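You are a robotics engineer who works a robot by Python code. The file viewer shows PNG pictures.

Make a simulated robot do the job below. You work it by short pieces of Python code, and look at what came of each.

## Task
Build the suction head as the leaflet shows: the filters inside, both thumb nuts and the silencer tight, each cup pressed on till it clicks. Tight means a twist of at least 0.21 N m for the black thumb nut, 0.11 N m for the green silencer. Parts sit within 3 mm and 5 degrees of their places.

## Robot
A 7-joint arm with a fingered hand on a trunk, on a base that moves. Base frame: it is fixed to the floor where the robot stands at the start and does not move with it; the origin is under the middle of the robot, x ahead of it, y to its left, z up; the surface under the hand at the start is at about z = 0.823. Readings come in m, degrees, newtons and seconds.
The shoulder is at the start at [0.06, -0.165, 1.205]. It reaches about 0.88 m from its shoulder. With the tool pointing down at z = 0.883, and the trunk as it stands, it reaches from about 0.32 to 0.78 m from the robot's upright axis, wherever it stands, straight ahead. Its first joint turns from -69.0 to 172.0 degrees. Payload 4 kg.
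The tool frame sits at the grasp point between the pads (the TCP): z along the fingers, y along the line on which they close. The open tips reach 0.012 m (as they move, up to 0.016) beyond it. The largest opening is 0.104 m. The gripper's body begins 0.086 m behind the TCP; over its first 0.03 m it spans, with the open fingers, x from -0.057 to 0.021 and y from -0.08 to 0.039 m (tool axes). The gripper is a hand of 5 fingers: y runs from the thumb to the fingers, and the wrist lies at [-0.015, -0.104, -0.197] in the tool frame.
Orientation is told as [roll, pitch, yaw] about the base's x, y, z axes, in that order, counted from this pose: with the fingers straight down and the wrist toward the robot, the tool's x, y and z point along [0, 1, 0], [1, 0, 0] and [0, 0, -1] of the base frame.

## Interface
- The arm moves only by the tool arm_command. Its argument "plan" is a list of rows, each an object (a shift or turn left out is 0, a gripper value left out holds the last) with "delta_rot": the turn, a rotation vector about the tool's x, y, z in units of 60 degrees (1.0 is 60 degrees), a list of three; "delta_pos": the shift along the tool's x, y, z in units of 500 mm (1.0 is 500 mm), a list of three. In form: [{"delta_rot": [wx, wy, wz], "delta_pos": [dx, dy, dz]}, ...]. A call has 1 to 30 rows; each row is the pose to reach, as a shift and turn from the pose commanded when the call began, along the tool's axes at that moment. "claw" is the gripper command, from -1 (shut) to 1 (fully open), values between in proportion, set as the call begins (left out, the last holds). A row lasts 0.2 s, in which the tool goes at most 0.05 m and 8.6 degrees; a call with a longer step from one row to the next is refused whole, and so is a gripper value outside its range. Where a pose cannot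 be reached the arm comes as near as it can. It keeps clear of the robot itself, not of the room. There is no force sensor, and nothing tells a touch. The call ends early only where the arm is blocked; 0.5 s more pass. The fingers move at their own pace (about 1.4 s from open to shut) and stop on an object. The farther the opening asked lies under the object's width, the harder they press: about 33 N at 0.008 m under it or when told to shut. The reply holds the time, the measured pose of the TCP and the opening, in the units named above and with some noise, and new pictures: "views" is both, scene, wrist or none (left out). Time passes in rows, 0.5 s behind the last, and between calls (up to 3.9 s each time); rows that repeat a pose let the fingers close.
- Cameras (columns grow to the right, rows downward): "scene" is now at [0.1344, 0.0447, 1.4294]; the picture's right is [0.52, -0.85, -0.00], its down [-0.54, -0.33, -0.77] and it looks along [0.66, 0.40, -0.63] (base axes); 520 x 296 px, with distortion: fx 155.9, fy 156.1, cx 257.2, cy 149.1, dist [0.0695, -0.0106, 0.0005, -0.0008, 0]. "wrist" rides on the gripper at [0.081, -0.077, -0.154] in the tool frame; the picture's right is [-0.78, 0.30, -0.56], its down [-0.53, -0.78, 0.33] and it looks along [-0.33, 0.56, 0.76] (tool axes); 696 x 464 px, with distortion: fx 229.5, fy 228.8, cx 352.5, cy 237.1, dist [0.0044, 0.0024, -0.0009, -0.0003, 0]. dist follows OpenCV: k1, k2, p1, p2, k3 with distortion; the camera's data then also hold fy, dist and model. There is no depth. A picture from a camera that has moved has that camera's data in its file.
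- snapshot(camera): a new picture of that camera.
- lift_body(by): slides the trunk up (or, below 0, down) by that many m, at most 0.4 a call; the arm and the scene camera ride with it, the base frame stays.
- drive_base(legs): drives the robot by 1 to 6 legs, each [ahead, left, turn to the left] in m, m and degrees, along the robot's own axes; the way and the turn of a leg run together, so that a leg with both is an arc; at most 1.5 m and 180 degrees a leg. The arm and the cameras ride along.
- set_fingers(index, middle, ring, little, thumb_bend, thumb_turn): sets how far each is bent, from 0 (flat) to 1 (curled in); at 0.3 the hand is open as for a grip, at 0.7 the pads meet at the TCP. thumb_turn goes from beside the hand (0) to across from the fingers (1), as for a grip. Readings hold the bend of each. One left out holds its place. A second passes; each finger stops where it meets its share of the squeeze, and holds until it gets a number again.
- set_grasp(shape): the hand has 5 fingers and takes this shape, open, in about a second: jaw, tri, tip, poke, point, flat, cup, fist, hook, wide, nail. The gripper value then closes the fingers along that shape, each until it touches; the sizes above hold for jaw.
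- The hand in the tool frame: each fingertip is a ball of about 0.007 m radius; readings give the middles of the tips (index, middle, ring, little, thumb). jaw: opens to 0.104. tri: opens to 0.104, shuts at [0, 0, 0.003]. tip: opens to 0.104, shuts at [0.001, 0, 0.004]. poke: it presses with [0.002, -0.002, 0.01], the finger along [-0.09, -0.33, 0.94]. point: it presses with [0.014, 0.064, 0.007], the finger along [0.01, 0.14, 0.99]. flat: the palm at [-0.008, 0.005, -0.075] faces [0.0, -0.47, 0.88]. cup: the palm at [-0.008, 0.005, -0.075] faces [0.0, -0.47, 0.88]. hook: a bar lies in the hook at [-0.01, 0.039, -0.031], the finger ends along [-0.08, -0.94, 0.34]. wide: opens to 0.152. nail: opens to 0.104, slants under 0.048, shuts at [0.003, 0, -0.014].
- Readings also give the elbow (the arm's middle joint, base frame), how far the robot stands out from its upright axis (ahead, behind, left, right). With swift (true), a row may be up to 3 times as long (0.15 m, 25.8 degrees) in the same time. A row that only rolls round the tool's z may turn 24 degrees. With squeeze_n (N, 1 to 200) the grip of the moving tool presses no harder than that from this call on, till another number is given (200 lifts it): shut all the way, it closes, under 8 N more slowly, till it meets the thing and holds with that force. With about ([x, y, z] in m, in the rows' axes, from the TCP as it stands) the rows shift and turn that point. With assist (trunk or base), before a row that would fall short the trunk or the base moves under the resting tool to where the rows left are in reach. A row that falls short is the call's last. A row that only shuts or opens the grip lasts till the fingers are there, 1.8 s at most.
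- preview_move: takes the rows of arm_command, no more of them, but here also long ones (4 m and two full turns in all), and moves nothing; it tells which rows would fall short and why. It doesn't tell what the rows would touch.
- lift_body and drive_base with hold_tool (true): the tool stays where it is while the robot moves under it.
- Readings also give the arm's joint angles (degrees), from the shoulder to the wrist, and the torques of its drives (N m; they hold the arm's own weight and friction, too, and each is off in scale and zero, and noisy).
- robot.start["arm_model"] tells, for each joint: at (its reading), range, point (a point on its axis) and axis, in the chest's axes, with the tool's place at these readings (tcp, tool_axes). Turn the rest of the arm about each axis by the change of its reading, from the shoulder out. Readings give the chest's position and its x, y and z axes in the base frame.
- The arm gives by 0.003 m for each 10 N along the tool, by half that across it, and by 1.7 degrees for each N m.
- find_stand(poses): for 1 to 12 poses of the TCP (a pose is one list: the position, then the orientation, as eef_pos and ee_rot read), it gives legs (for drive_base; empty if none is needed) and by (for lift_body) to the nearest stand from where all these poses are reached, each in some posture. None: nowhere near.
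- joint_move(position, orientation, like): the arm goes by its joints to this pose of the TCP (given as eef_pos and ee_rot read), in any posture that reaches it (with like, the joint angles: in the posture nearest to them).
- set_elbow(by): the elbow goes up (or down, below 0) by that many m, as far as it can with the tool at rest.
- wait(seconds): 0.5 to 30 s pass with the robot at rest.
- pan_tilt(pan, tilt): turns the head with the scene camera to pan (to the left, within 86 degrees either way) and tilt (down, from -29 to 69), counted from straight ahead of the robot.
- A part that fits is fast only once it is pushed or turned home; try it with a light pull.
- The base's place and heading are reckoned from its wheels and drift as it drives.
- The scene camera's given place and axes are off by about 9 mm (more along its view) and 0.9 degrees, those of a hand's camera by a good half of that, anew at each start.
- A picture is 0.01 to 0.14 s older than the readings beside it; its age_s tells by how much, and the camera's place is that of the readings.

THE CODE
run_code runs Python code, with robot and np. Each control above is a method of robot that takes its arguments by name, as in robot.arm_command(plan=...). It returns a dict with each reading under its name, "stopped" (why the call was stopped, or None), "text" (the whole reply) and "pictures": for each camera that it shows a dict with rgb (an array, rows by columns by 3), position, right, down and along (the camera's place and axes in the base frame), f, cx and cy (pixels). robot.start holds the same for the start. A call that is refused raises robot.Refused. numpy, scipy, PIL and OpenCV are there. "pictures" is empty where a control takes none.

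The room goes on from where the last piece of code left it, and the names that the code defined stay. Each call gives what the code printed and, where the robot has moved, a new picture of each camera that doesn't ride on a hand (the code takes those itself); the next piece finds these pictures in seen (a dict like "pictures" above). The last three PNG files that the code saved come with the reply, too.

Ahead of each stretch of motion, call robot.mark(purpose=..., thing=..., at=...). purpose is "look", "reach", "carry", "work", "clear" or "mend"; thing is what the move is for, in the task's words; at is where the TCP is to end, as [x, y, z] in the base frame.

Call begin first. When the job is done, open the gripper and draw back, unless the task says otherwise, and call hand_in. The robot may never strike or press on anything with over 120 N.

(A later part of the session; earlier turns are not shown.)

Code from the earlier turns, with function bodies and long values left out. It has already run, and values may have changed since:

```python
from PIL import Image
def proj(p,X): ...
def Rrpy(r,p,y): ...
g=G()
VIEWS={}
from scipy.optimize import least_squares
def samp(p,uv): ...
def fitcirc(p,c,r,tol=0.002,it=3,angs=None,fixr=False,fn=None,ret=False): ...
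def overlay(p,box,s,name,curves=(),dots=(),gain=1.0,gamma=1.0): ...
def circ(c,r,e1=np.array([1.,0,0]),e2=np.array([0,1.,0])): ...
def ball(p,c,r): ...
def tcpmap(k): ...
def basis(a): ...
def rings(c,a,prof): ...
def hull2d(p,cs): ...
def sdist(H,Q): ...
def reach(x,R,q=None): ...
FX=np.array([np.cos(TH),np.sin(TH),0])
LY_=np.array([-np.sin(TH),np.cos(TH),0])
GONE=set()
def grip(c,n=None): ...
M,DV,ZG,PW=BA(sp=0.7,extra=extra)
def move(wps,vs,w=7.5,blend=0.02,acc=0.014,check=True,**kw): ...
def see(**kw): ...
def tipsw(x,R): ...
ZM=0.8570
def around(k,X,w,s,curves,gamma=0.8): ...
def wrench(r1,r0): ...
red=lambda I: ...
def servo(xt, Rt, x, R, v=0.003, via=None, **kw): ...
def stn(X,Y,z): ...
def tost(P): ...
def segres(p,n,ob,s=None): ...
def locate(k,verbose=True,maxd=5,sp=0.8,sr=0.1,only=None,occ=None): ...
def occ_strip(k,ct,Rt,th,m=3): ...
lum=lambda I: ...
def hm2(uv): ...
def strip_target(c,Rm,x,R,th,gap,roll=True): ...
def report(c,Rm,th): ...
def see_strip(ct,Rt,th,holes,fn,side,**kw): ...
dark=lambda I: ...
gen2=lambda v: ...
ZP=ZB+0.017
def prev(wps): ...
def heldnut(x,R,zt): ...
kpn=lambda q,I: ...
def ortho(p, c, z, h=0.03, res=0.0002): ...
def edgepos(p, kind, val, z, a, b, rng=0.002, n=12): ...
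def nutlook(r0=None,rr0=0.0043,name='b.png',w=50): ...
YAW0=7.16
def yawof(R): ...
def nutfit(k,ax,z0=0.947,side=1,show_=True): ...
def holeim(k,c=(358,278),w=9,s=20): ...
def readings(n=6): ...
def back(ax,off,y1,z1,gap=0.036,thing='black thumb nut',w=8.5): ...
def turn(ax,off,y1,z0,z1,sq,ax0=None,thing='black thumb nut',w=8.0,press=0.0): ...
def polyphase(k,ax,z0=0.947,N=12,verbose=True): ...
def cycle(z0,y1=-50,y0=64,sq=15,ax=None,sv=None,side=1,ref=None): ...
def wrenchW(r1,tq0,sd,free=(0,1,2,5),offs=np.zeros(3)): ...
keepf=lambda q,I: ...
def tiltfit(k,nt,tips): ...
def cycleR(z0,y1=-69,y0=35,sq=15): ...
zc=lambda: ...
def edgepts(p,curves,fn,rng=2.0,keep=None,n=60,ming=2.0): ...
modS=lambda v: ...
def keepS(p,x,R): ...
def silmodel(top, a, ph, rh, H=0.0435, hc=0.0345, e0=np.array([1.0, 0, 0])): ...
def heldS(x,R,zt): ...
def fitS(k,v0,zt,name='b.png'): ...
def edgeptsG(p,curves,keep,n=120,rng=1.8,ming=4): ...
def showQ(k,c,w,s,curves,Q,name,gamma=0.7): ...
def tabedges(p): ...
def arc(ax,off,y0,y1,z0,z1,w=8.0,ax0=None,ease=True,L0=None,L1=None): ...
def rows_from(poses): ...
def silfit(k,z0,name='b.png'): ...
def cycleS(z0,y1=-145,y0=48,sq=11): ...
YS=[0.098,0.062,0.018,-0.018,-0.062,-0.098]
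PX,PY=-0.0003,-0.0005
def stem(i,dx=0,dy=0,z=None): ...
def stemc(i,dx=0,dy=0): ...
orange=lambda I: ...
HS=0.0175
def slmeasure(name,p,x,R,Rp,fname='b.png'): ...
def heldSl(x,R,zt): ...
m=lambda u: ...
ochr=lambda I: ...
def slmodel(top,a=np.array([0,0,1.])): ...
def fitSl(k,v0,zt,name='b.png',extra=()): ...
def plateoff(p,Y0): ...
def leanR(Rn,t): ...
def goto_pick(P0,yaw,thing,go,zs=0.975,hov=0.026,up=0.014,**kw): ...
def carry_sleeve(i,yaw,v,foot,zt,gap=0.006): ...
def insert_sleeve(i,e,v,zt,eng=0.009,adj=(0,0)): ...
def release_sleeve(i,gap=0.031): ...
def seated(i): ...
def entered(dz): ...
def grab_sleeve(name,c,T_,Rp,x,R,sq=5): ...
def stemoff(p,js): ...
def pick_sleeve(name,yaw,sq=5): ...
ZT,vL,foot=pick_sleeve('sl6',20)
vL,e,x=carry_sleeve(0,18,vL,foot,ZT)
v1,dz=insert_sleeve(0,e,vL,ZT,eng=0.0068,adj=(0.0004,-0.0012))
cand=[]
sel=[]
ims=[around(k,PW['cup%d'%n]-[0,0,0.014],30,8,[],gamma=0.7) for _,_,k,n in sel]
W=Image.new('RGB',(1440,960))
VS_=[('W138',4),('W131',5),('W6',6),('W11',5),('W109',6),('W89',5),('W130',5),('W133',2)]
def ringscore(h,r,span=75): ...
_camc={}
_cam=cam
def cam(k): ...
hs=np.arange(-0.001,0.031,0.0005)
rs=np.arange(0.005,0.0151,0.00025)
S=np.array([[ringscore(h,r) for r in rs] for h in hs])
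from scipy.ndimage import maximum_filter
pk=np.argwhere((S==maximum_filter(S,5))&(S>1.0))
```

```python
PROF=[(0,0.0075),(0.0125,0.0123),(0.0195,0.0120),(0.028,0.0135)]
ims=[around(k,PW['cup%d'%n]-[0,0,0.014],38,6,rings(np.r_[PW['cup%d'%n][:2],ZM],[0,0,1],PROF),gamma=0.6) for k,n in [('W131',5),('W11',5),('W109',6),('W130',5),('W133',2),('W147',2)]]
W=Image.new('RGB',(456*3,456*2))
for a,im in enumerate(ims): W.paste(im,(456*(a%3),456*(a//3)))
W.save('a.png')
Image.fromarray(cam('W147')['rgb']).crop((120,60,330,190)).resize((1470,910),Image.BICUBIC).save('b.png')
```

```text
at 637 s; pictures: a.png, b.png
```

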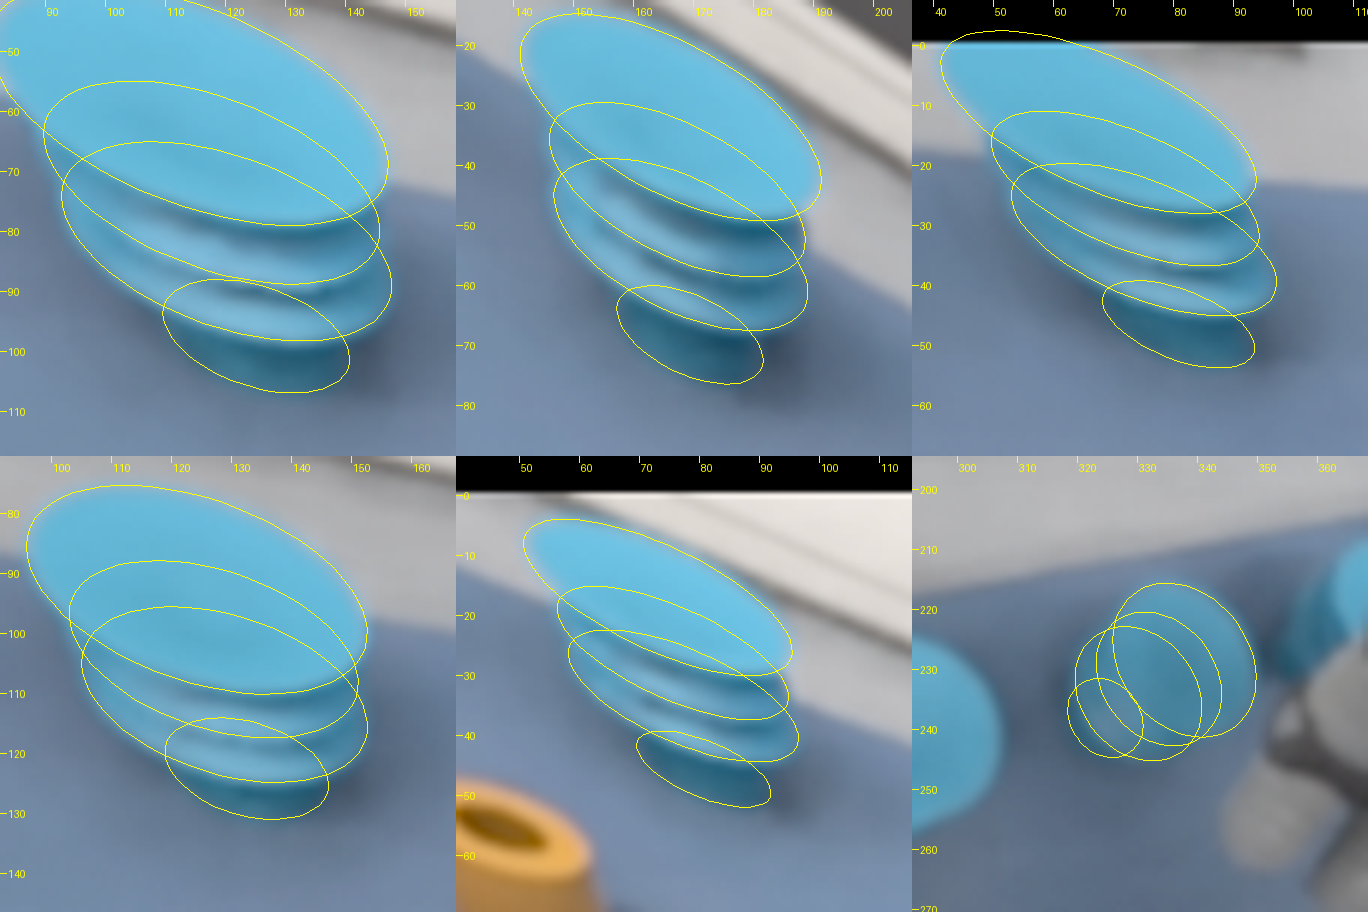

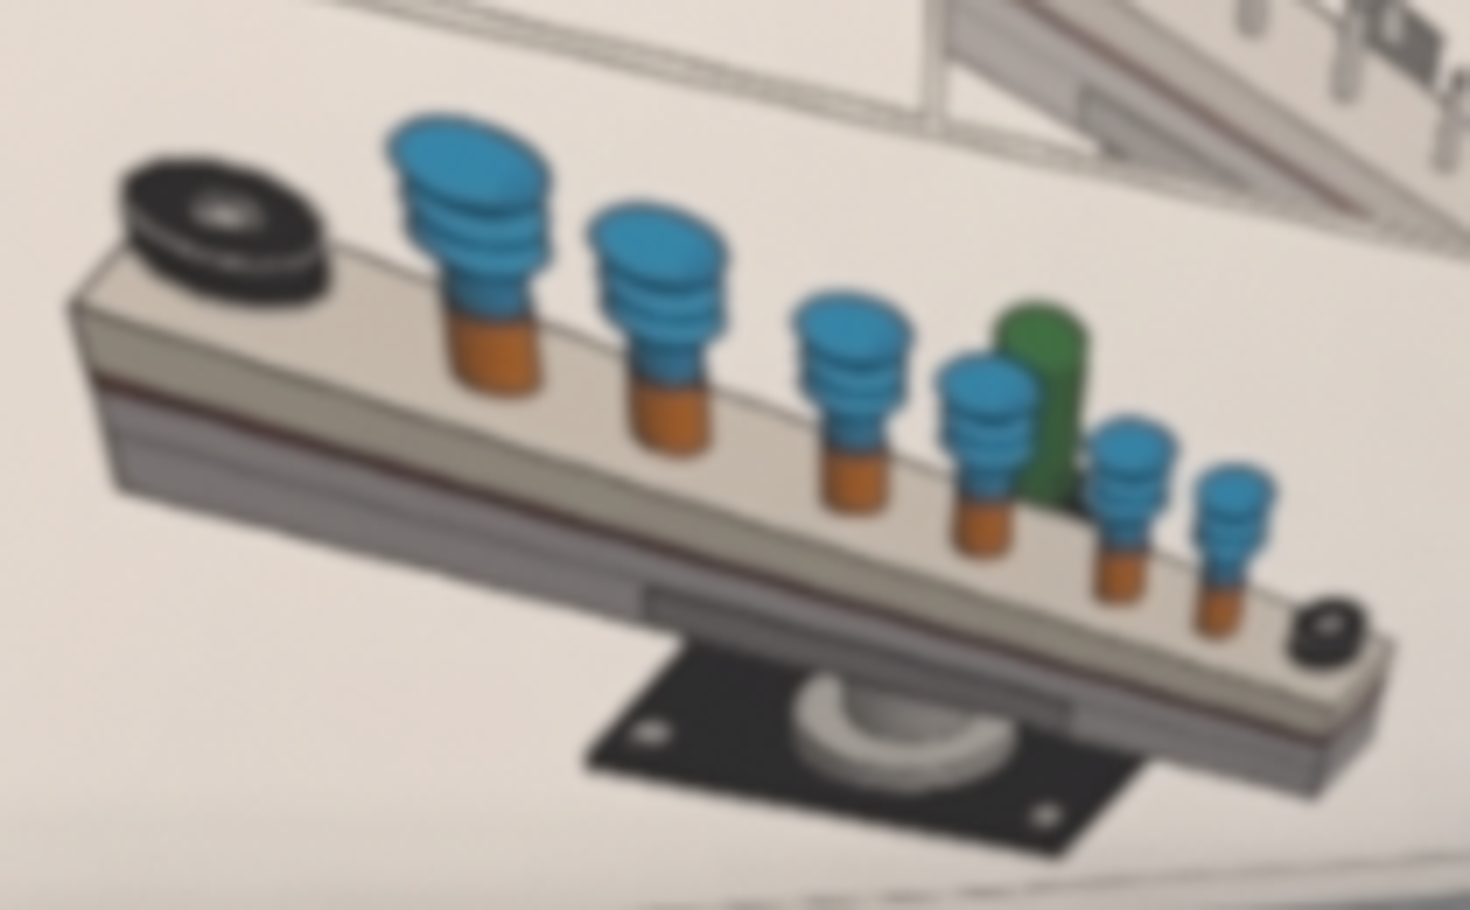

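```python
HC=0.028; CPROF=[(-HC,0.0074),(-0.0155,0.0124),(-0.0085,0.0122),(0,0.0135)]
def cupmodel(top,a=np.array([0,0,1.])): return rings(top,a,CPROF)
cyan=lambda I:I[...,1]-I[...,0]
def lippts(p,top,a,keep,rng=2.0):
    a_,e1,e2=basis(a); an=np.radians(np.arange(0,360,6)); D=np.cos(an)[:,None]*e1+np.sin(an)[:,None]*e2
    P=proj(p,top+0.0135*D); T=proj(p,top+0.0135*(np.cos(an+.01)[:,None]*e1+np.sin(an+.01)[:,None]*e2))-P
    N=np.c_[T[:,1],-T[:,0]]; N/=np.linalg.norm(N,axis=1)[:,None]; N*=np.sign(((P-P.mean(0))*N).sum(1))[:,None]
    t=np.linspace(-rng,rng,25); I=samp(p,(P[:,None]+t[None,:,None]*N[:,None]).reshape(-1,2)).reshape(len(P),25,3)
    near=(D@(p['position']-top))>0.4*np.linalg.norm((p['position']-top)[:2])
    Gd=-np.gradient(I[...,1]*0.5+I[...,2]*0.5,axis=1)/(t[1]-t[0]); Q=[]
    for i in np.where(near)[0]:
        j=np.argmax(Gd[i])
        if j in(0,24) or Gd[i,j]<2.0: continue
        a1,b,c=Gd[i,j-1:j+2]; q=P[i]+(t[j]+0.5*(a1-c)/(a1-2*b+c-1e-9)*(t[1]-t[0]))*N[i]
        if keep(q,I[i]): Q.append(q)
    return np.array(Q).reshape(-1,2)
def fitcup(p,mk,v0,keep,prior,it=4):
    # mk(v) -> (top centre, up axis)
    v=np.array(v0,float); v00=v.copy(); rng=3.0
    for k in range(it):
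        Q=edgepts(p,cupmodel(*mk(v)),cyan,rng,keep=keep,n=110).reshape(-1,2); L=lippts(p,*mk(v),keep,rng=min(rng,2.2))
        def f(v):
            cm=cupmodel(*mk(v))
            return np.r_[sdist(hull2d(p,cm),Q),0.7*sdist(hull2d(p,cm[-1:]),L) if len(L) else [],(v-v00)/np.array(prior)*0.3]
        s=least_squares(f,v,loss='cauchy',f_scale=0.4); v=s.x; rng=max(2,rng*0.75)
    return v,float(np.median(np.abs(s.fun[:len(Q)]))),Q,L
for k,n in (('W147',2),('W147',1),('W111',6),('W142',6),('W152',1),('W137',6),('W130',6)):
    p=cam(k); c=PW['cup%d'%n]
    try:
        v,res,Q,L=fitcup(p,lambda v:(np.r_[v[:2]*1e-3,0.885],np.array([np.radians(v[2]),np.radians(v[3]),1])),[c[0]*1e3,c[1]*1e3,0,0],lambda q,I:not hm2(q[None])[0],[3,3,8,8])
        print(k,n,(v[:2]-c[:2]*1e3).round(2),v[2:].round(1),round(res,2),len(Q),len(L),proj(p,c).round())
    except Exception as ex: print(k,n,'fail',ex)
for n in range(1,7):
    print(n,[(yw,reach(PW['cup%d'%n],Rrpy(0,0,YAW0+yw))[0][[3,6]].round().tolist()) for yw in (-10,0,10,20,28)])
for i in range(6): print(i,[(yw,reach(stem(i)+[0,0,0.04],leanR(Rrpy(0,0,YAW0+yw),[0,-3]))[0][[3,6]].round().tolist()) for yw in (20,28,35)])
```

```text
W147 2 [0.2  0.14] [0.3 0.8] 0.21 110 14 [[338. 228.]]
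W147 1 [ 0.12 -0.14] [0.3 0.3] 0.12 110 17 [[292. 240.]]
W111 6 [ 0.28 -0.01] [-0.1 -1.4] 0.11 110 12 [[231. 245.]]
W142 6 [0.19 0.03] [0.6 0.3] 0.11 110 20 [[252. 229.]]
W152 1 [0.18 0.64] [-1.2  1.2] 0.18 17 0 [[390. 269.]]
W137 6 [ 0.06 -0.05] [-0.2 -0.1] 0.27 110 22 [[253. 145.]]
W130 6 [ 0.13 -0.06] [ 0.5 -0.3] 0.25 109 22 [[211. 107.]]
1 [(-10, [47.0, -109.0]), (0, [50.0, -119.0]), (10, [50.0, -132.0]), (20, [49.0, -148.0]), (28, [47.0, -164.0])]
2 [(-10, [54.0, -109.0]), (0, [56.0, -120.0]), (10, [56.0, -134.0]), (20, [54.0, -151.0]), (28, [52.0, -167.0])]
3 [(-10, [59.0, -111.0]), (0, [60.0, -123.0]), (10, [59.0, -138.0]), (20, [57.0, -156.0]), (28, [54.0, -172.0])]
4 [(-10, [62.0, -114.0]), (0, [62.0, -127.0]), (10, [61.0, -143.0]), (20, [58.0, -163.0]), (28, [55.0, -172.0])]
5 [(-10, [63.0, -119.0]), (0, [62.0, -133.0]), (10, [61.0, -150.0]), (20, [57.0, -171.0]), (28, [53.0, -172.0])]
6 [(-10, [62.0, -125.0]), (0, [61.0, -140.0]), (10, [59.0, -159.0]), (20, [55.0, -172.0]), (28, [50.0, -172.0])]
0 [(20, [136.0, -93.0]), (28, [136.0, -104.0]), (35, [135.0, -114.0])]
1 [(20, [139.0, -100.0]), (28, [138.0, -111.0]), (35, [137.0, -121.0])]
2 [(20, [141.0, -109.0]), (28, [140.0, -120.0]), (35, [139.0, -130.0])]
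3 [(20, [142.0, -116.0]), (28, [140.0, -127.0]), (35, [139.0, -137.0])]
4 [(20, [141.0, -125.0]), (28, [140.0, -137.0]), (35, [137.0, -148.0])]
5 [(20, [140.0, -133.0]), (28, [138.0, -146.0]), (35, [136.0, -157.0])]
at 637 s; pictures: none, as the robot has not moved
```

```python
GC=np.array([-0.0006,0.001,-0.0045])
def tipkeep(p,x,R,d=10.5):
    tp=tipsw(x,R); tu=[proj(p,tp[i])[0] for i in (0,1,4)]
    return lambda q,I: min(np.linalg.norm(q-t) for t in tu)>d and not (q[1]>tu[2][1]-14 and q[0]>tu[2][0]) and not (q[0]>tu[0][0] and q[1]<tu[0][1]+4)
def cupmeasure(name,p,x,R,Rp,fname='a.png'):
    c0=np.array(PW[name])
    v,res,Q,L=fitcup(p,lambda v:(np.r_[v[:2]*1e-3,0.885],np.array([np.radians(v[2]),np.radians(v[3]),1])),[c0[0]*1e3,c0[1]*1e3,0,0],tipkeep(p,x,R),[3,3,2,2])
    c=np.r_[v[:2]*1e-3,0.885]; print(name,v.round(2),round(res,2),len(Q),len(L),'map',c0); T_=c-Rp@GC; tp=tipsw(x,R)
    around(g.k,c,60,7,cupmodel(c)+[(ball(p,t+T_-x,0.007),'red') for t in (tp[0],tp[1],tp[4])],gamma=0.8).save(fname)
    return c,T_
Rp=goto_pick(PW['cup1'],5,'blue cup',GC,hov=0.028)
p,x,R=see(); c,T_=cupmeasure('cup1',p,x,R,Rp)
Image.fromarray(p['rgb']).resize((1392,928),Image.BICUBIC).save('b.png')
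```

```text
t 640.5 pos [0.6388 0.3273 0.9087] rot [0.1, 0.2, 12.3] err mm [-1.8  2.1  0.1] gap 0.0418 q [89.0, 6.7, -110.4, 54.2, -110.7, 48.1, -122.3] tq [22.75, 1.17, 5.18, -2.45, -0.38, -0.52, 0.11] chest z 1.2127
W162 n 4 {'matL': 0.1} sd [0.36 0.57 0.28] TCP [0.6394 0.3265 0.9076] vs cmd [-1.1  1.3 -1. ] rot [-0.13  0.28  0.06]
cup1 [642.02 324.65  -0.12  -0.41] 0.16 105 6 map [0.6417 0.3248 0.8851]
at 641 s; pictures: scene, a.png, b.png
```

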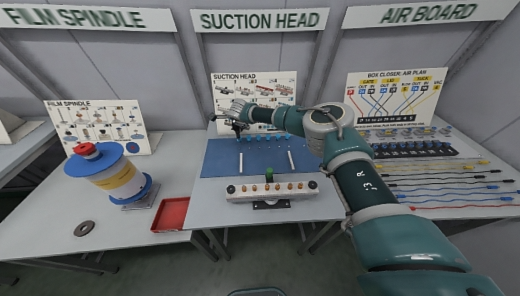

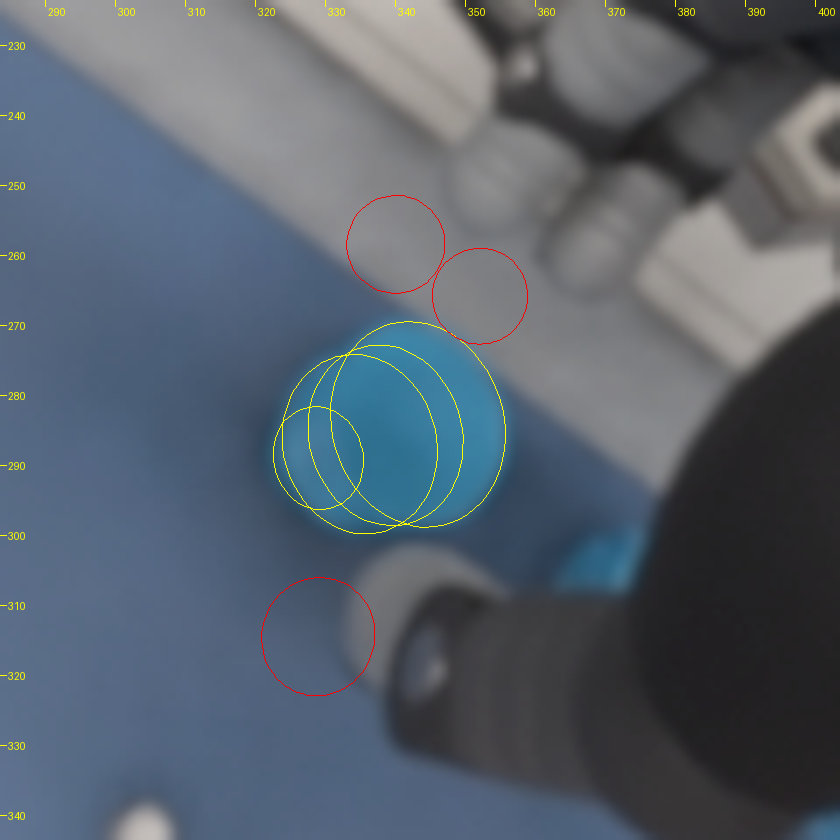

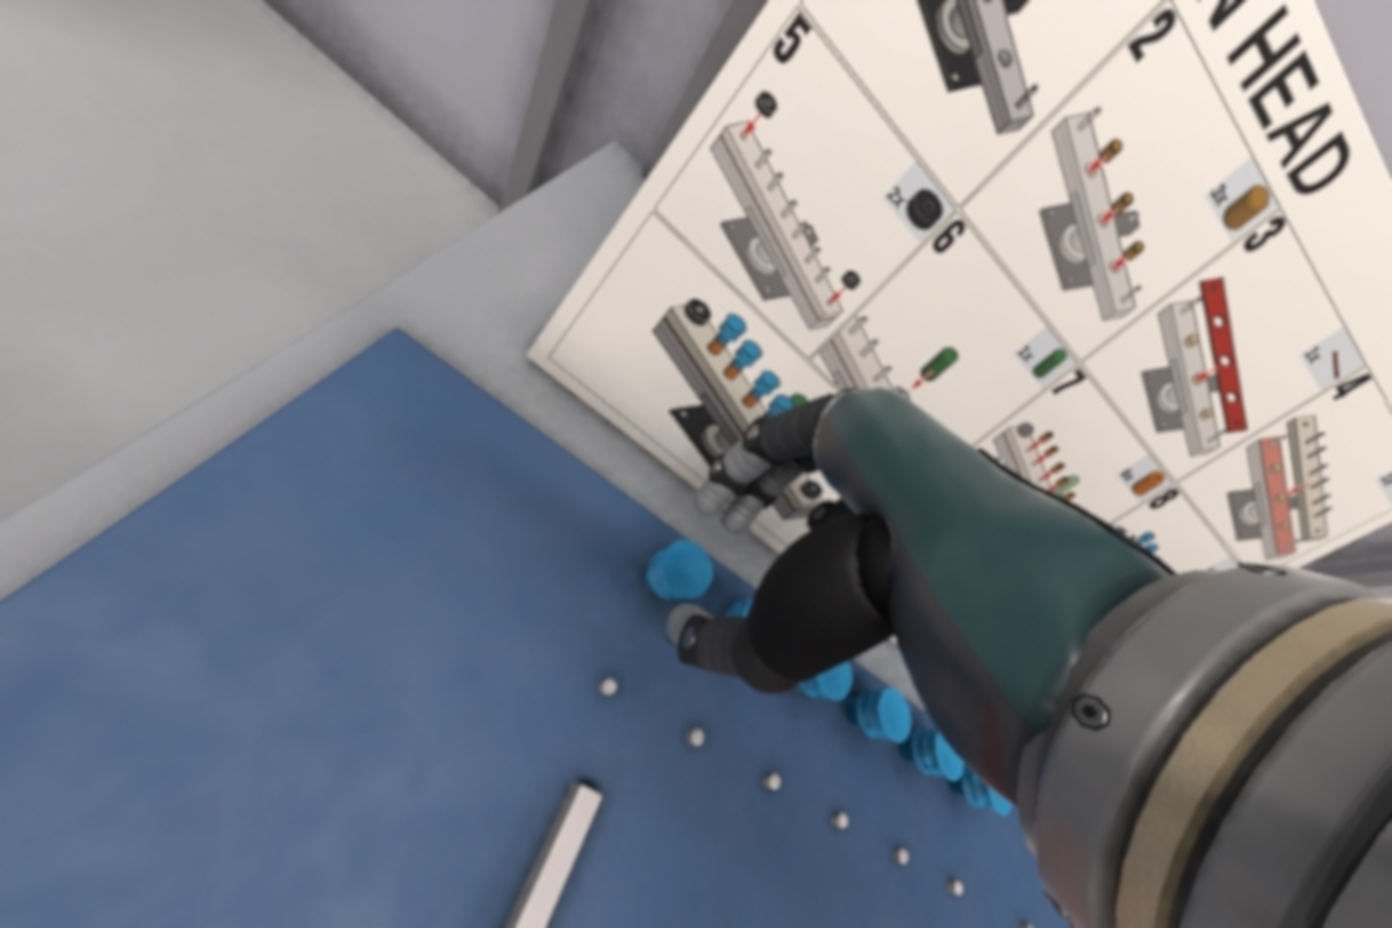

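```python
def fitC(k,v0,zt,name='b.png',extra=(),prior=(3,3,8,8)):
    p=cam(k); x,R=tcpmap(k)
    mk=lambda v:(x+R@np.array([v[0]*1e-3,v[1]*1e-3,zt]),-R@np.array([np.radians(v[2]),np.radians(v[3]),1]))
    v,res,Q,L=fitcup(p,mk,v0,tipkeep(p,x,R),prior)
    foot=np.array([v[0]*1e-3,v[1]*1e-3,zt])+HC*np.array([np.radians(v[2]),np.radians(v[3]),1])
    print('cup',v.round(2),round(res,2),len(Q),len(L),'foot in tool',foot,'world',x+R@foot)
    if name: showQ(k,x-[0,0,0.010],36,12,cupmodel(*mk(v))+list(extra),np.r_[Q,L],name,gamma=0.8)
    return v,foot
def grab_cup(name,c,T_,Rp,x,R,sq=10):
    ez=x[2]-g.x[2]
    servo(T_+[0,0,0.35*ez],Rp,x,R,v=0.006); GONE.add(name); grip(-1,sq)
    p,x,R=see(); zt=(R.T@(c-x))[2]; print('top in tool',R.T@(c-x))
    v,foot=fitC(g.k,[-0.5,0.5,0,0],zt,name='c.png'); return zt,v,foot
ZT,vC,foot=grab_cup('cup1',c,T_,Rp,x,R)
overlay(cam(g.k),(315,245,385,315),12,'a.png',gamma=0.8)
```

```text
t 642.2 pos [0.6417 0.325  0.8808] rot [-0.1, -0.3, 12.3] err mm [-0.3  1.3 -0.4] gap 0.0418 q [86.2, 5.8, -111.4, 51.7, -112.6, 45.4, -121.6] tq [22.75, 0.5, 5.43, -2.86, -0.16, -0.61, 0.03] chest z 1.2127
grip t 644.5 gap 0.0203 tips [0.0094, 0.0142, 0.0034] [-0.0093, 0.0123, 0.0041] [-0.0005, -0.0202, 0.0038] tq [21.96, 0.64, 5.45, -2.28, -0.1, -0.43, 0.04]
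W163 n 3 {'matL': 0.1} sd [0.4  0.39 0.3 ] TCP [0.6416 0.324  0.8797] vs cmd [-0.4  0.3 -1.5] rot [-0.08 -0.04  0.18]
top in tool [ 0.0005  0.0005 -0.0053]
cup [ 0.34 -2.5   0.04  4.4 ] 0.14 39 3 foot in tool [ 0.0004 -0.0003  0.0227] world [0.6414 0.3243 0.857 ]
at 644 s; pictures: scene, c.png, a.png
```

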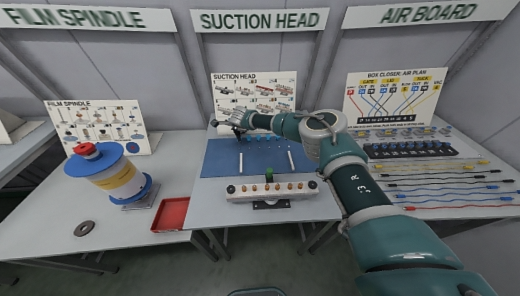

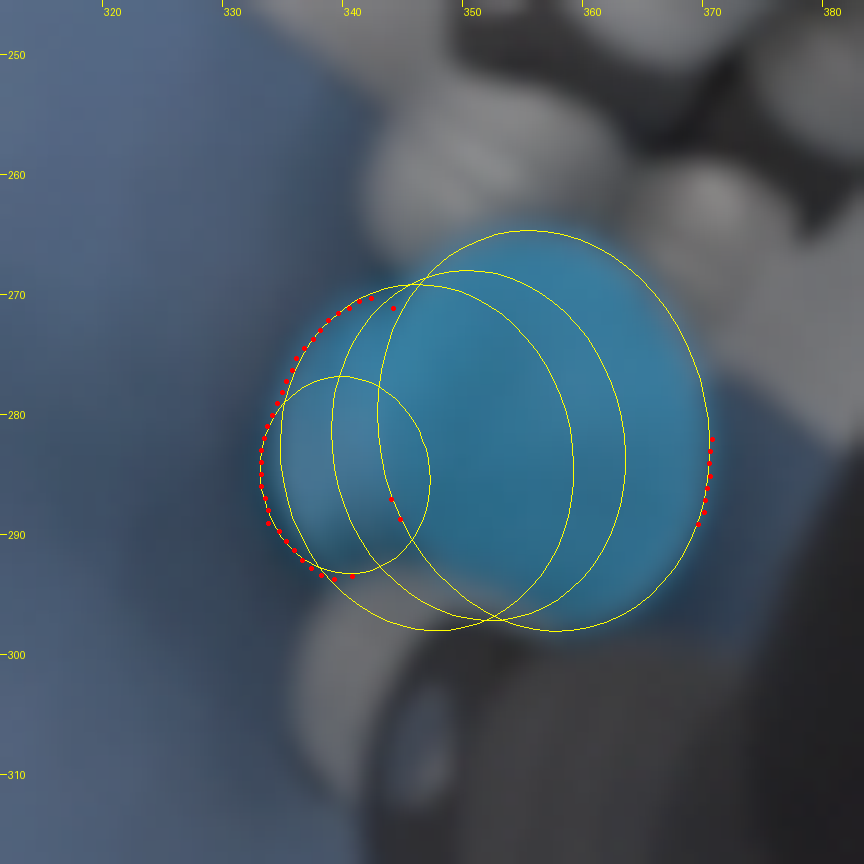

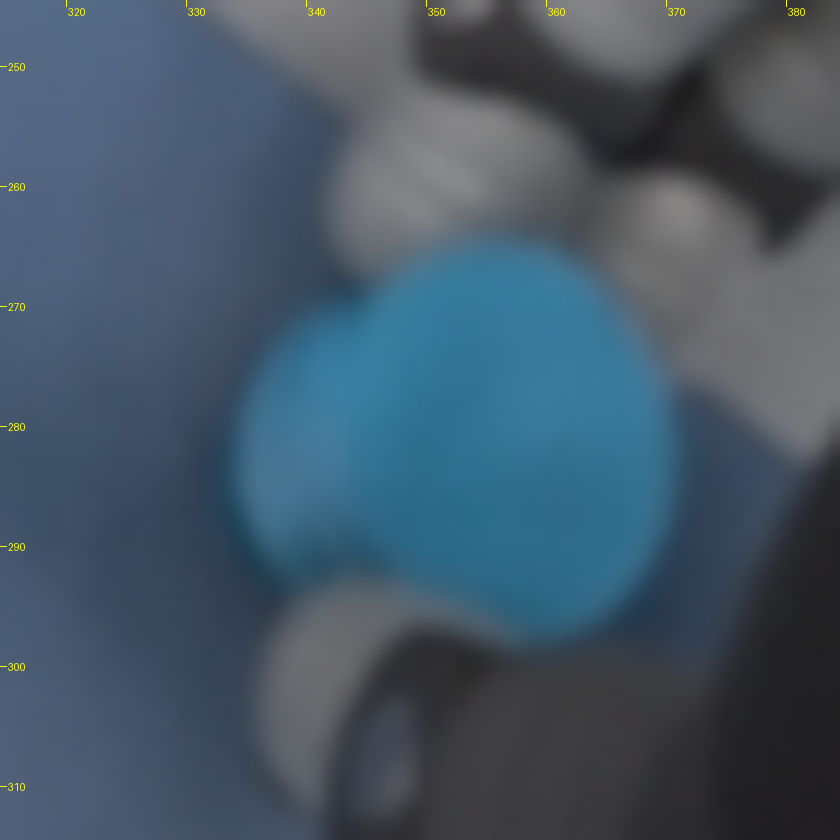

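```python
def tipkeep(p,x,R,d=11.5):
    tp=tipsw(x,R); t=proj(p,tp[4])[0]
    return lambda q,I: np.linalg.norm(q-t)>d and not (q[1]>t[1]-14 and t[0]<q[0]<t[0]+19)
vC,foot=fitC(g.k,vC,ZT,name='c.png')
PY=-0.0012
def carry_cup(i,yaw,v,foot,zt,gap=0.008,lean=0.5):
    Rn=Rrpy(0,0,YAW0+yaw); Rt=leanR(Rn,v[2:]*lean)
    T_=np.r_[stem(i)[:2],ZP+HS]-Rt@foot; H=stem(i)+[0,0,gap]-Rt@foot
    robot.mark(purpose='carry',thing='blue cup',at=T_.round(4).tolist())
    move([(g.x+[0,0,0.012],g.R),(np.r_[g.x[:2],1.005],g.R),(np.r_[H[:2],1.012],Rt),(H,Rt)],[0.006,0.028,0.04,0.007],blend=[0.001,0.05,0.010])
    return cuplook(i,v,zt)
def cuplook(i,v,zt,ref=True):
    p,x,R=see(); v,f2=fitC(g.k,v,zt,extra=[(c_,'red') for c_ in stemc(i)])
    e=(tost(x+R@f2)-tost(stem(i))); ax=R@np.array([np.radians(v[2]),np.radians(v[3]),1])
    print('foot-stem st',(e*1e3).round(2),'axis st',np.degrees([ax@FX,ax@LY_]).round(1),'plate',plateoff(p,YS[i]),g.r['fingertips'][0],g.r['fingertips'][1],g.r['fingertips'][4])
    if ref:
        sl=np.r_[stn(PX,PY+0.142,0)[:2],0.9438]; o=fitcirc(p,sl,0.0032,tol=0.0018); print('left stud',((tost(o[0])-tost(sl))[:2]*1e3).round(2),np.round(o[1:],4))
        u=proj(p,stem(i))[0].astype(int)
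        overlay(p,(u[0]-90,u[1]-90,u[0]+90,u[1]+90),6,'a.png',[(c_,'red') for j in range(6) if abs(j-i)<4 for c_ in stemc(j)[1:]]+[c_ for j in range(6) if abs(j-i)<4 for c_ in slmodel(np.r_[stem(j)[:2],ZP+HS])]+[circ(sl,0.0032)],gamma=0.9)
    return v,f2,e,x,R
vC,foot,e,x,R=carry_cup(0,28,vC,foot,ZT)
```

```text
cup [ 0.41 -2.55 -0.31  4.21] 0.13 83 6 foot in tool [ 0.0003 -0.0005  0.0227] world [0.6412 0.3242 0.857 ]
t 649.0 pos [0.3274 0.257  0.9844] rot [0.3, 2.4, 35.1] err mm [-1.7 -0.5 -1.4] gap 0.0186 q [105.9, 35.5, -111.6, 132.6, -124.6, 62.3, -98.9] tq [14.95, 0.19, 6.12, -1.49, -0.42, -0.2, 0.02] chest z 1.2109
W164 n 2 {'baseN': -0.1, 'baseL': 0.6, 'baseR': 0.3, 'matN': 0.3, 'matL': -0.1, 'matR': -0.3, 'tableN': 0.5, 'bodyNb': -0.2} sd [0.34 0.69 0.45] TCP [0.3283 0.2561 0.9842] vs cmd [-0.8 -1.4 -1.6] rot [0.08 0.37 0.08]
cup [ 0.28 -2.18  0.4   2.3 ] 0.32 82 7 foot in tool [ 0.0005 -0.0011  0.0227] world [0.3263 0.2555 0.9616]
foot-stem st [-1.71 -1.3   6.44] axis st [-0.4  0.7] plate [-21.95, 22.08] [0.0087, 0.014, 0.0036] [-0.0093, 0.0123, 0.0041] [-0.0002, -0.02, 0.0022]
left stud [ 0.44 -0.28] [ 0.003   0.0481 48.    ]
at 649 s; pictures: scene, c.png, b.png, a.png
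```

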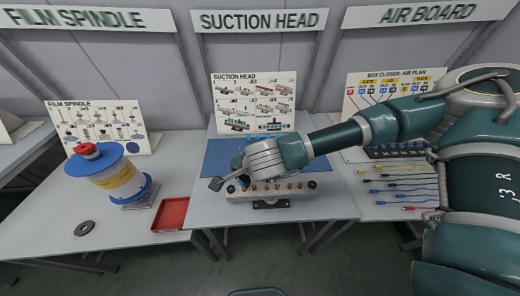

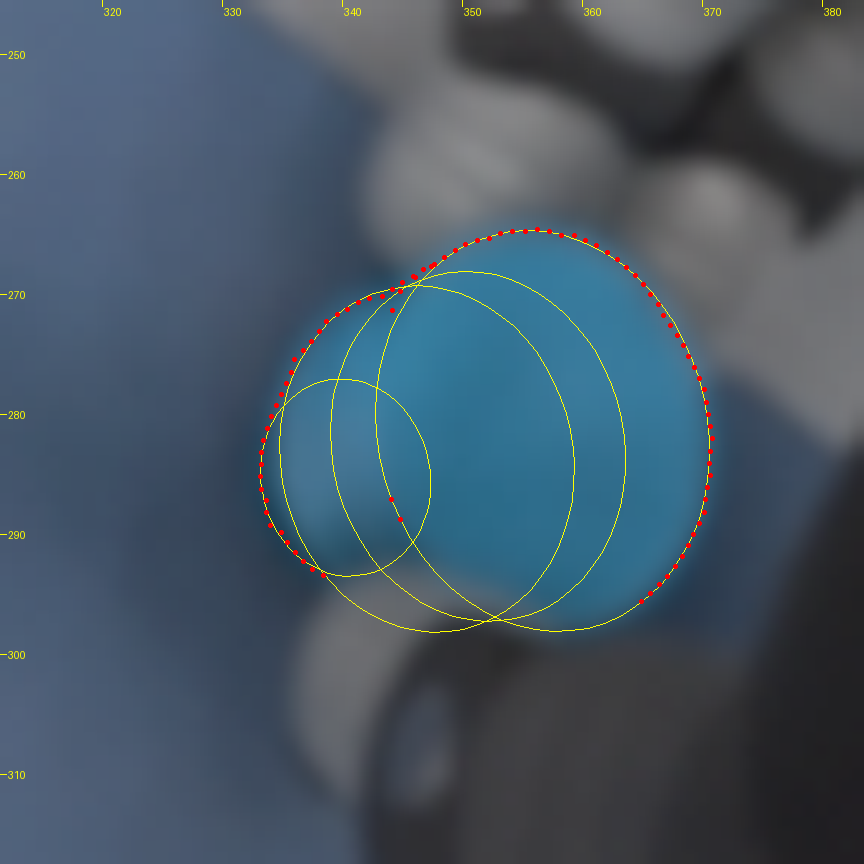

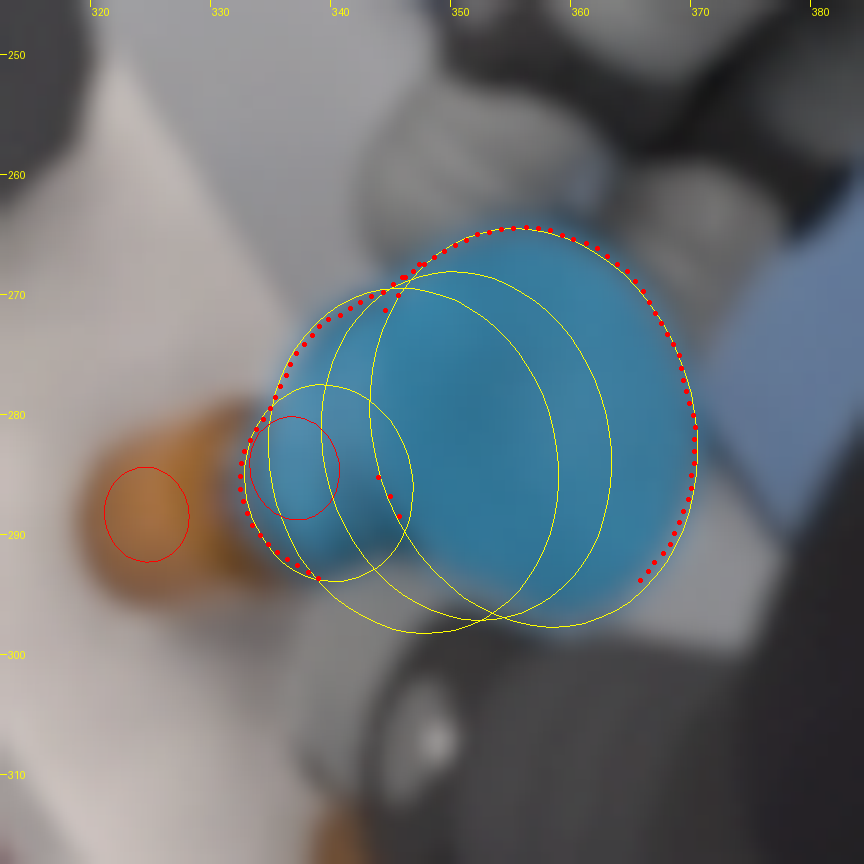

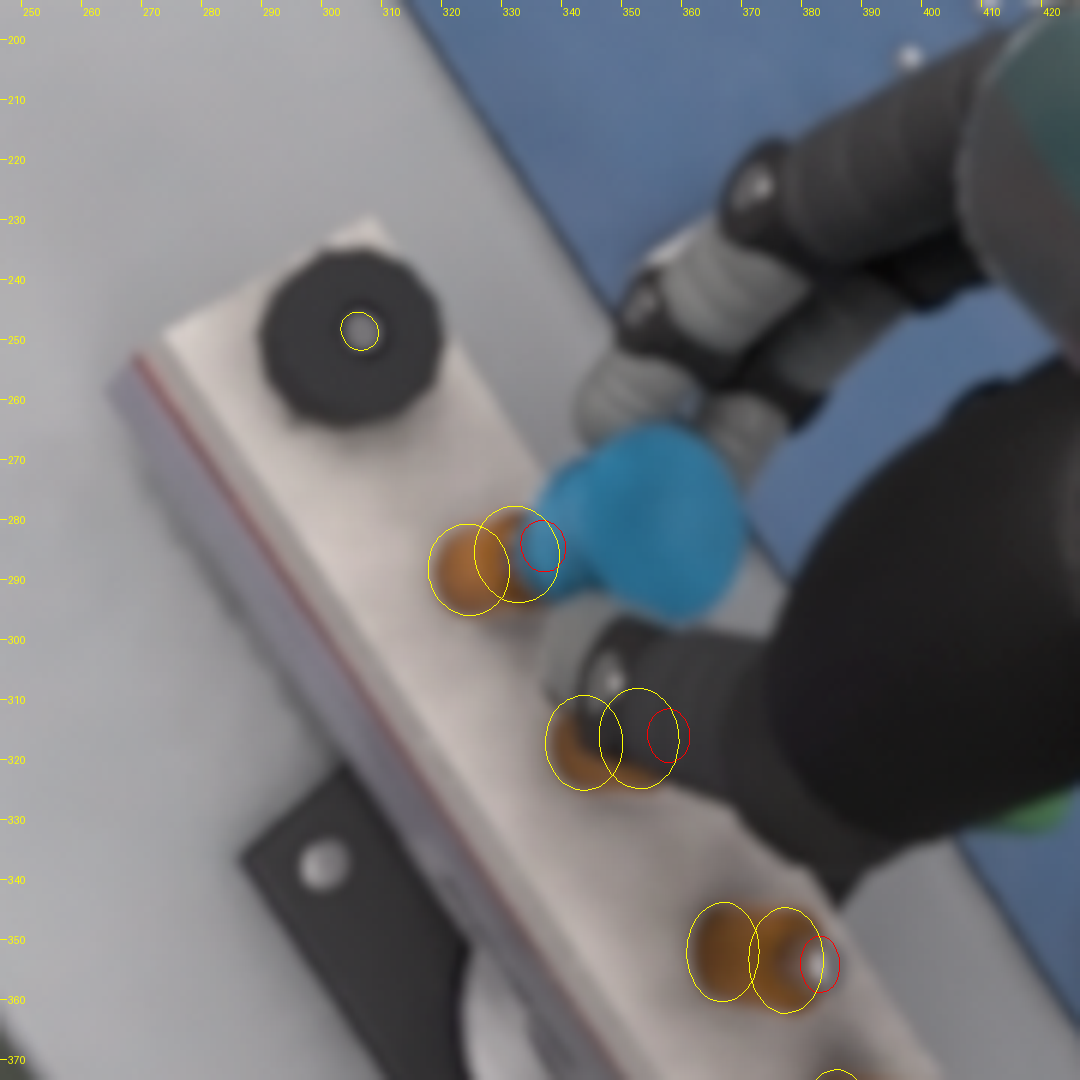

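```python
r0=g.r; za=x[2]-g.x[2]; d=0.0018*FX+0.0008*LY_
r=move([(g.x+d+[0,0,-(e[2]-0.002)],g.R),(g.x+d+[0,0,-(e[2]+0.003)],g.R)],[0.003,0.002],blend=0.0005,acc=0.002)
v1,f1,e1,x,R=cuplook(0,vC,ZT); print('dz %.1f'%((x[2]-g.x[2]-za)*1e3),wrench(r,r0))
```

```text
t 650.5 pos [0.3296 0.2592 0.9768] rot [0.3, 2.4, 35.2] err mm [-1.2  0.7  0.4] gap 0.0143 q [104.8, 35.2, -112.1, 132.0, -126.1, 62.1, -98.6] tq [15.03, 0.28, 6.19, -1.51, -0.5, -0.3, 0.08] chest z 1.2109
W165 n 2 {'baseN': -0.1, 'baseL': 0.6, 'baseR': 0.2, 'matN': 0.3, 'matL': -0.1, 'matR': -0.4, 'tableN': 0.4, 'bodyNb': -0.1} sd [0.35 0.69 0.46] TCP [0.3302 0.2571 0.9773] vs cmd [-0.5 -1.4  0.9] rot [0.09 0.31 0.08]
cup [ 1.41 -0.67 -4.48 -2.23] 0.27 74 11 foot in tool [-0.0008 -0.0018  0.0227] world [0.3284 0.2551 0.9547]
foot-stem st [ 0.36 -1.95 -0.46] axis st [-2.1 -5.7] plate [-21.98, 21.96] [0.0091, 0.0111, 0.0045] [-0.0098, 0.01, 0.0034] [0.0013, -0.0163, 0.002]
left stud [ 0.32 -0.39] [ 0.003  0.053 48.   ]
dz 2.5 [ 0.02  0.27  0.08 -0.18  0.09 -0.02]
at 650 s; pictures: scene, b.png, a.png
```

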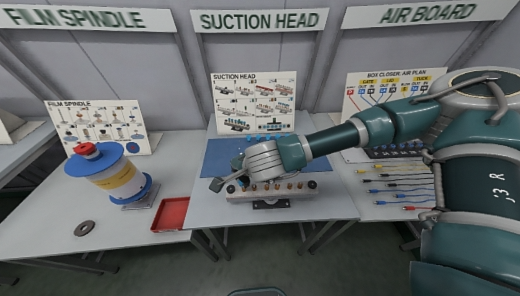

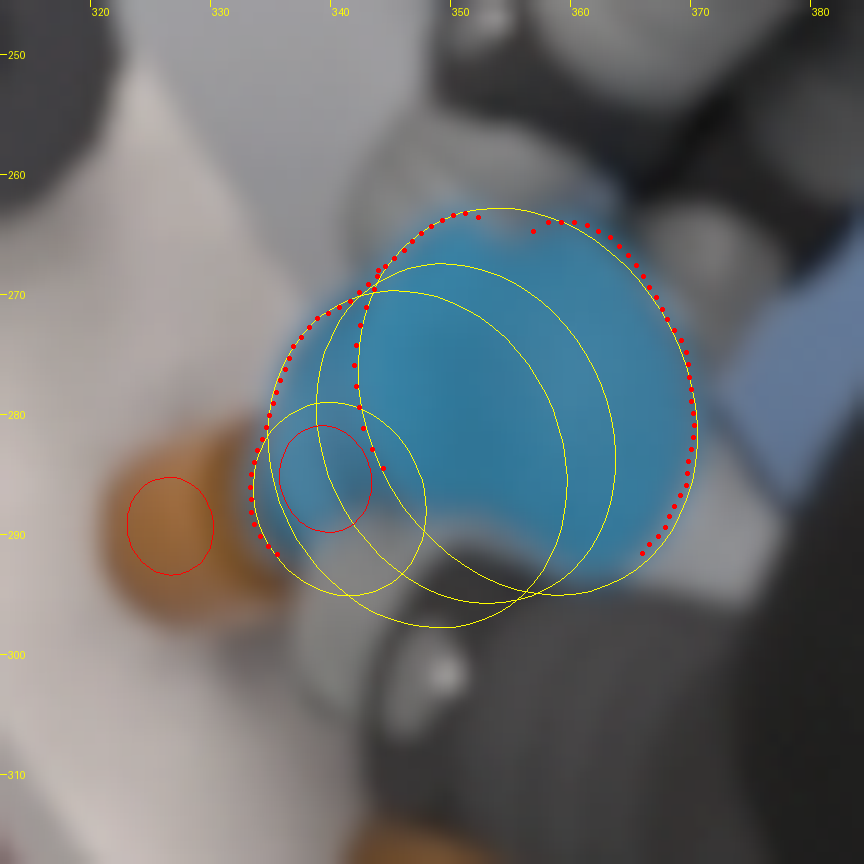

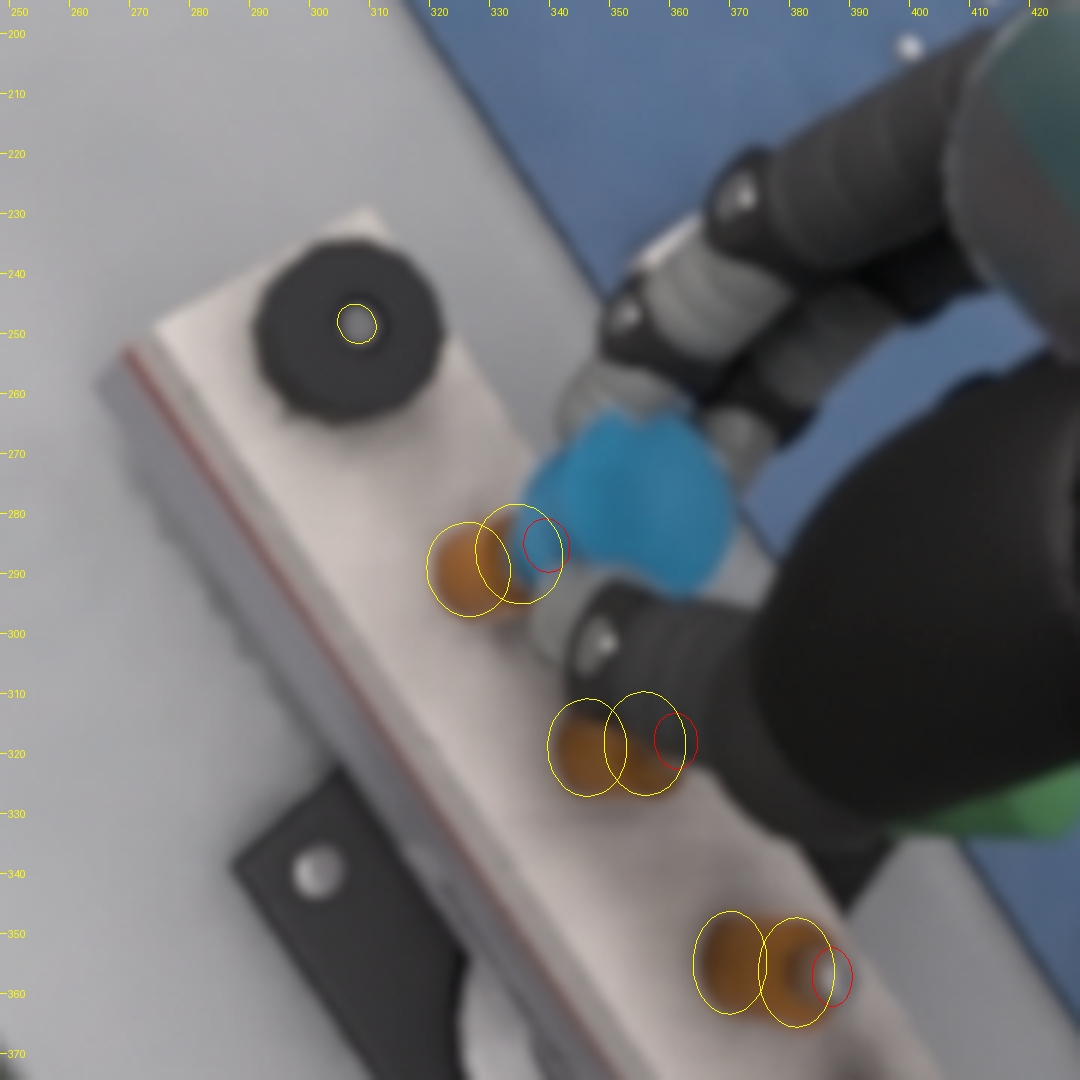

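```python
def cuptop(k,i,ref=(0,0),z0=None,name='b.png',held=True):
    # upright cup on stem i: height from the outline
    p=cam(k); x,R=tcpmap(k); tp=tipsw(x,R); tu=[proj(p,tp[j])[0] for j in (0,1,4)]
    z0=ZP+HS+HC if z0 is None else z0; ax=stem(i,dx=ref[0],dy=ref[1]); kp=tipkeep(p,x,R,13)
    keep=(lambda q,I:kp(q,I) and np.linalg.norm(q-tu[0])>13.5) if held else (lambda q,I:kp(q,I) and not hm2(q[None])[0] if False else kp(q,I))
    v,res,Q,L=fitcup(p,lambda v:(np.r_[v*1e-3,z0],np.array([0,0,1.])),ax[:2]*1e3,keep,[5,5])
    c=np.r_[v*1e-3,z0]; d=c-p['position']; h=d[:2]/np.linalg.norm(d[:2]); sl=np.linalg.norm(d[:2])/-d[2]; e=c[:2]-ax[:2]; z=z0+(e@h)/sl
    print('cup on stem',i,'top z %.4f (%.1f mm over seat)'%(z,(z-ZP-HS-HC)*1e3),'lateral %.1f'%((e[0]*h[1]-e[1]*h[0])*1e3),round(res,2),len(Q),'top in tool z %.1f'%((x[2]-z)*1e3))
    if name: showQ(k,c-[0,0,0.014],36,12,cupmodel(c),np.r_[Q,L],name,gamma=0.8)
    return z
cuptop(g.k,0,(0.0004,-0.0003),z0=0.982)
r1=g.r
robot.mark(purpose='work',thing='blue cup',at=(g.x+[0,0,-0.009]).round(4).tolist())
r=move([(g.x-0.0004*FX-0.0004*LY_+[0,0,-0.008],g.R)],[0.0016],acc=0.0016)
p,x,R=see(); print('dz %.1f'%((x[2]-g.x[2])*1e3),wrench(r,r1),r['fingertips'][0],r['fingertips'][1],r['fingertips'][4]); z=cuptop(g.k,0,(0.0004,-0.0003))
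```

```text
cup on stem 0 top z 0.9837 (9.0 mm over seat) lateral -1.4 0.19 51 top in tool z -6.4
t 652.0 pos [0.3287 0.2573 0.9696] rot [0.4, 2.3, 35.1] err mm [-1.7 -0.7  1.2] gap 0.0136 q [103.6, 35.2, -112.6, 132.0, -128.0, 62.1, -97.9] tq [12.99, 0.54, 4.8, 0.07, 0.05, -0.27, 0.05] chest z 1.211
W166 n 2 {'baseN': -0.1, 'baseL': 0.4, 'baseR': 0.3, 'matN': 0.3, 'matL': -0.1, 'matR': -0.4, 'tableN': 0.3, 'bodyNb': -0.1} sd [0.32 0.64 0.45] TCP [0.33   0.2562 0.9692] vs cmd [-0.4 -1.9  0.8] rot [0.19 0.17 0.08]
dz 0.8 [ 4.21  3.24  3.79 -0.83  0.55 -0.04] [0.0091, 0.0111, 0.0045] [-0.0097, 0.0094, 0.0035] [0.0009, -0.0154, 0.0017]
cup on stem 0 top z 0.9767 (2.0 mm over seat) lateral -0.1 0.2 51 top in tool z -7.5
at 652 s; pictures: scene, b.png
```

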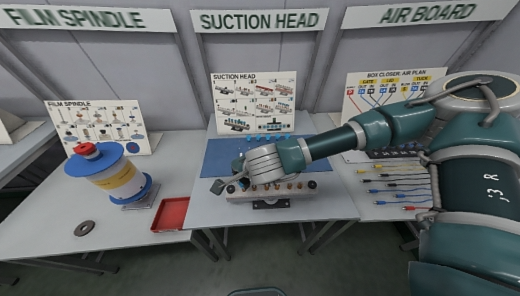

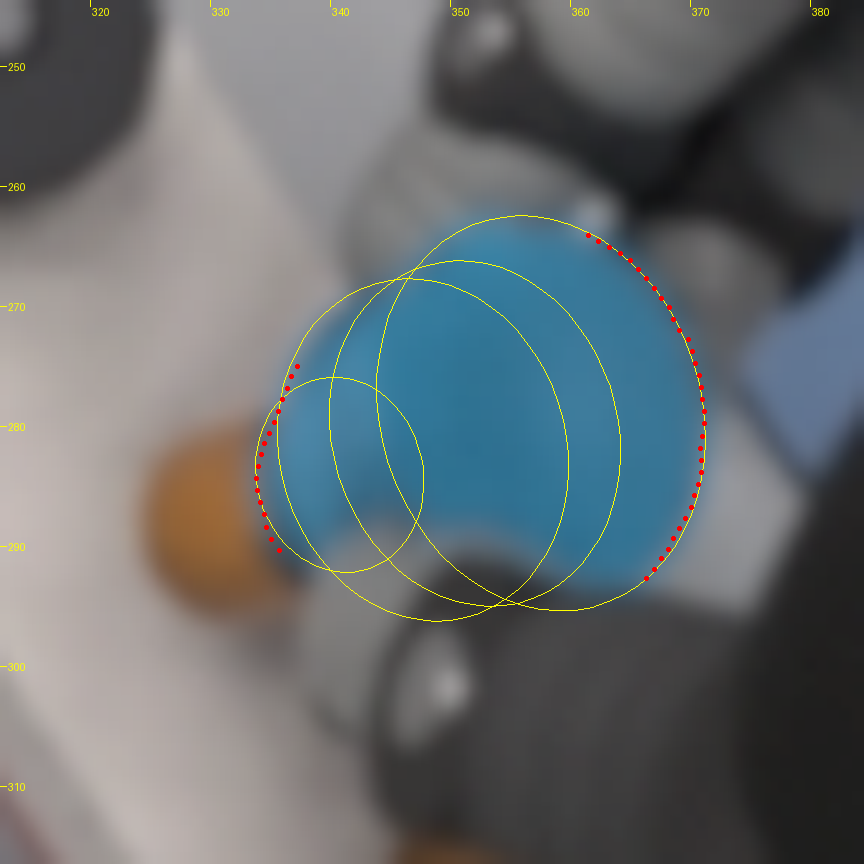

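```python
r2=g.r
r=move([(g.x+[0,0,-0.004],g.R)],[0.001],acc=0.001,squeeze_n=15)
p,x,R=see(); print('dz %.1f'%((x[2]-g.x[2])*1e3),wrench(r,r1),r['fingertips'][0],r['fingertips'][1],r['fingertips'][4]); z=cuptop(g.k,0,(0.0004,-0.0003))
sl=np.r_[stn(PX,PY+0.142,0)[:2],0.9438]
for k in ('W165','W166',g.k): o=fitcirc(cam(k),sl,0.0032,tol=0.0018); print(k,'left stud',((tost(o[0])-tost(sl))[:2]*1e3).round(2))
```

```text
t 653.6 pos [0.3301 0.2576 0.969 ] rot [0.2, 2.1, 35.2] err mm [-0.3 -0.4  4.6] gap 0.0122 q [103.4, 35.0, -112.6, 131.8, -128.2, 62.1, -97.9] tq [11.32, -1.43, 3.46, -0.22, 0.4, -0.68, 0.05] chest z 1.2121
W167 n 2 {'baseN': -0.1, 'baseR': 0.6, 'matN': 0.3, 'matL': -0.0, 'matR': -0.4, 'tableN': 0.5, 'bodyNb': -0.2} sd [0.35 0.78 0.51] TCP [0.3304 0.2568 0.9682] vs cmd [ 0.  -1.2  3.9] rot [ 0.16  0.11 -0.04]
dz 3.9 [ 2.13 -3.23  9.3   0.2   0.12  0.06] [0.0094, 0.0102, 0.0027] [-0.0091, 0.0075, 0.004] [0.0009, -0.0154, 0.0017]
cup on stem 0 top z 0.9765 (1.9 mm over seat) lateral -0.9 0.13 51 top in tool z -8.3
W165 left stud [ 0.32 -0.39]
W166 left stud [ 0.3  -0.63]
W167 left stud [ 0.45 -0.01]
at 654 s; pictures: scene, b.png
```

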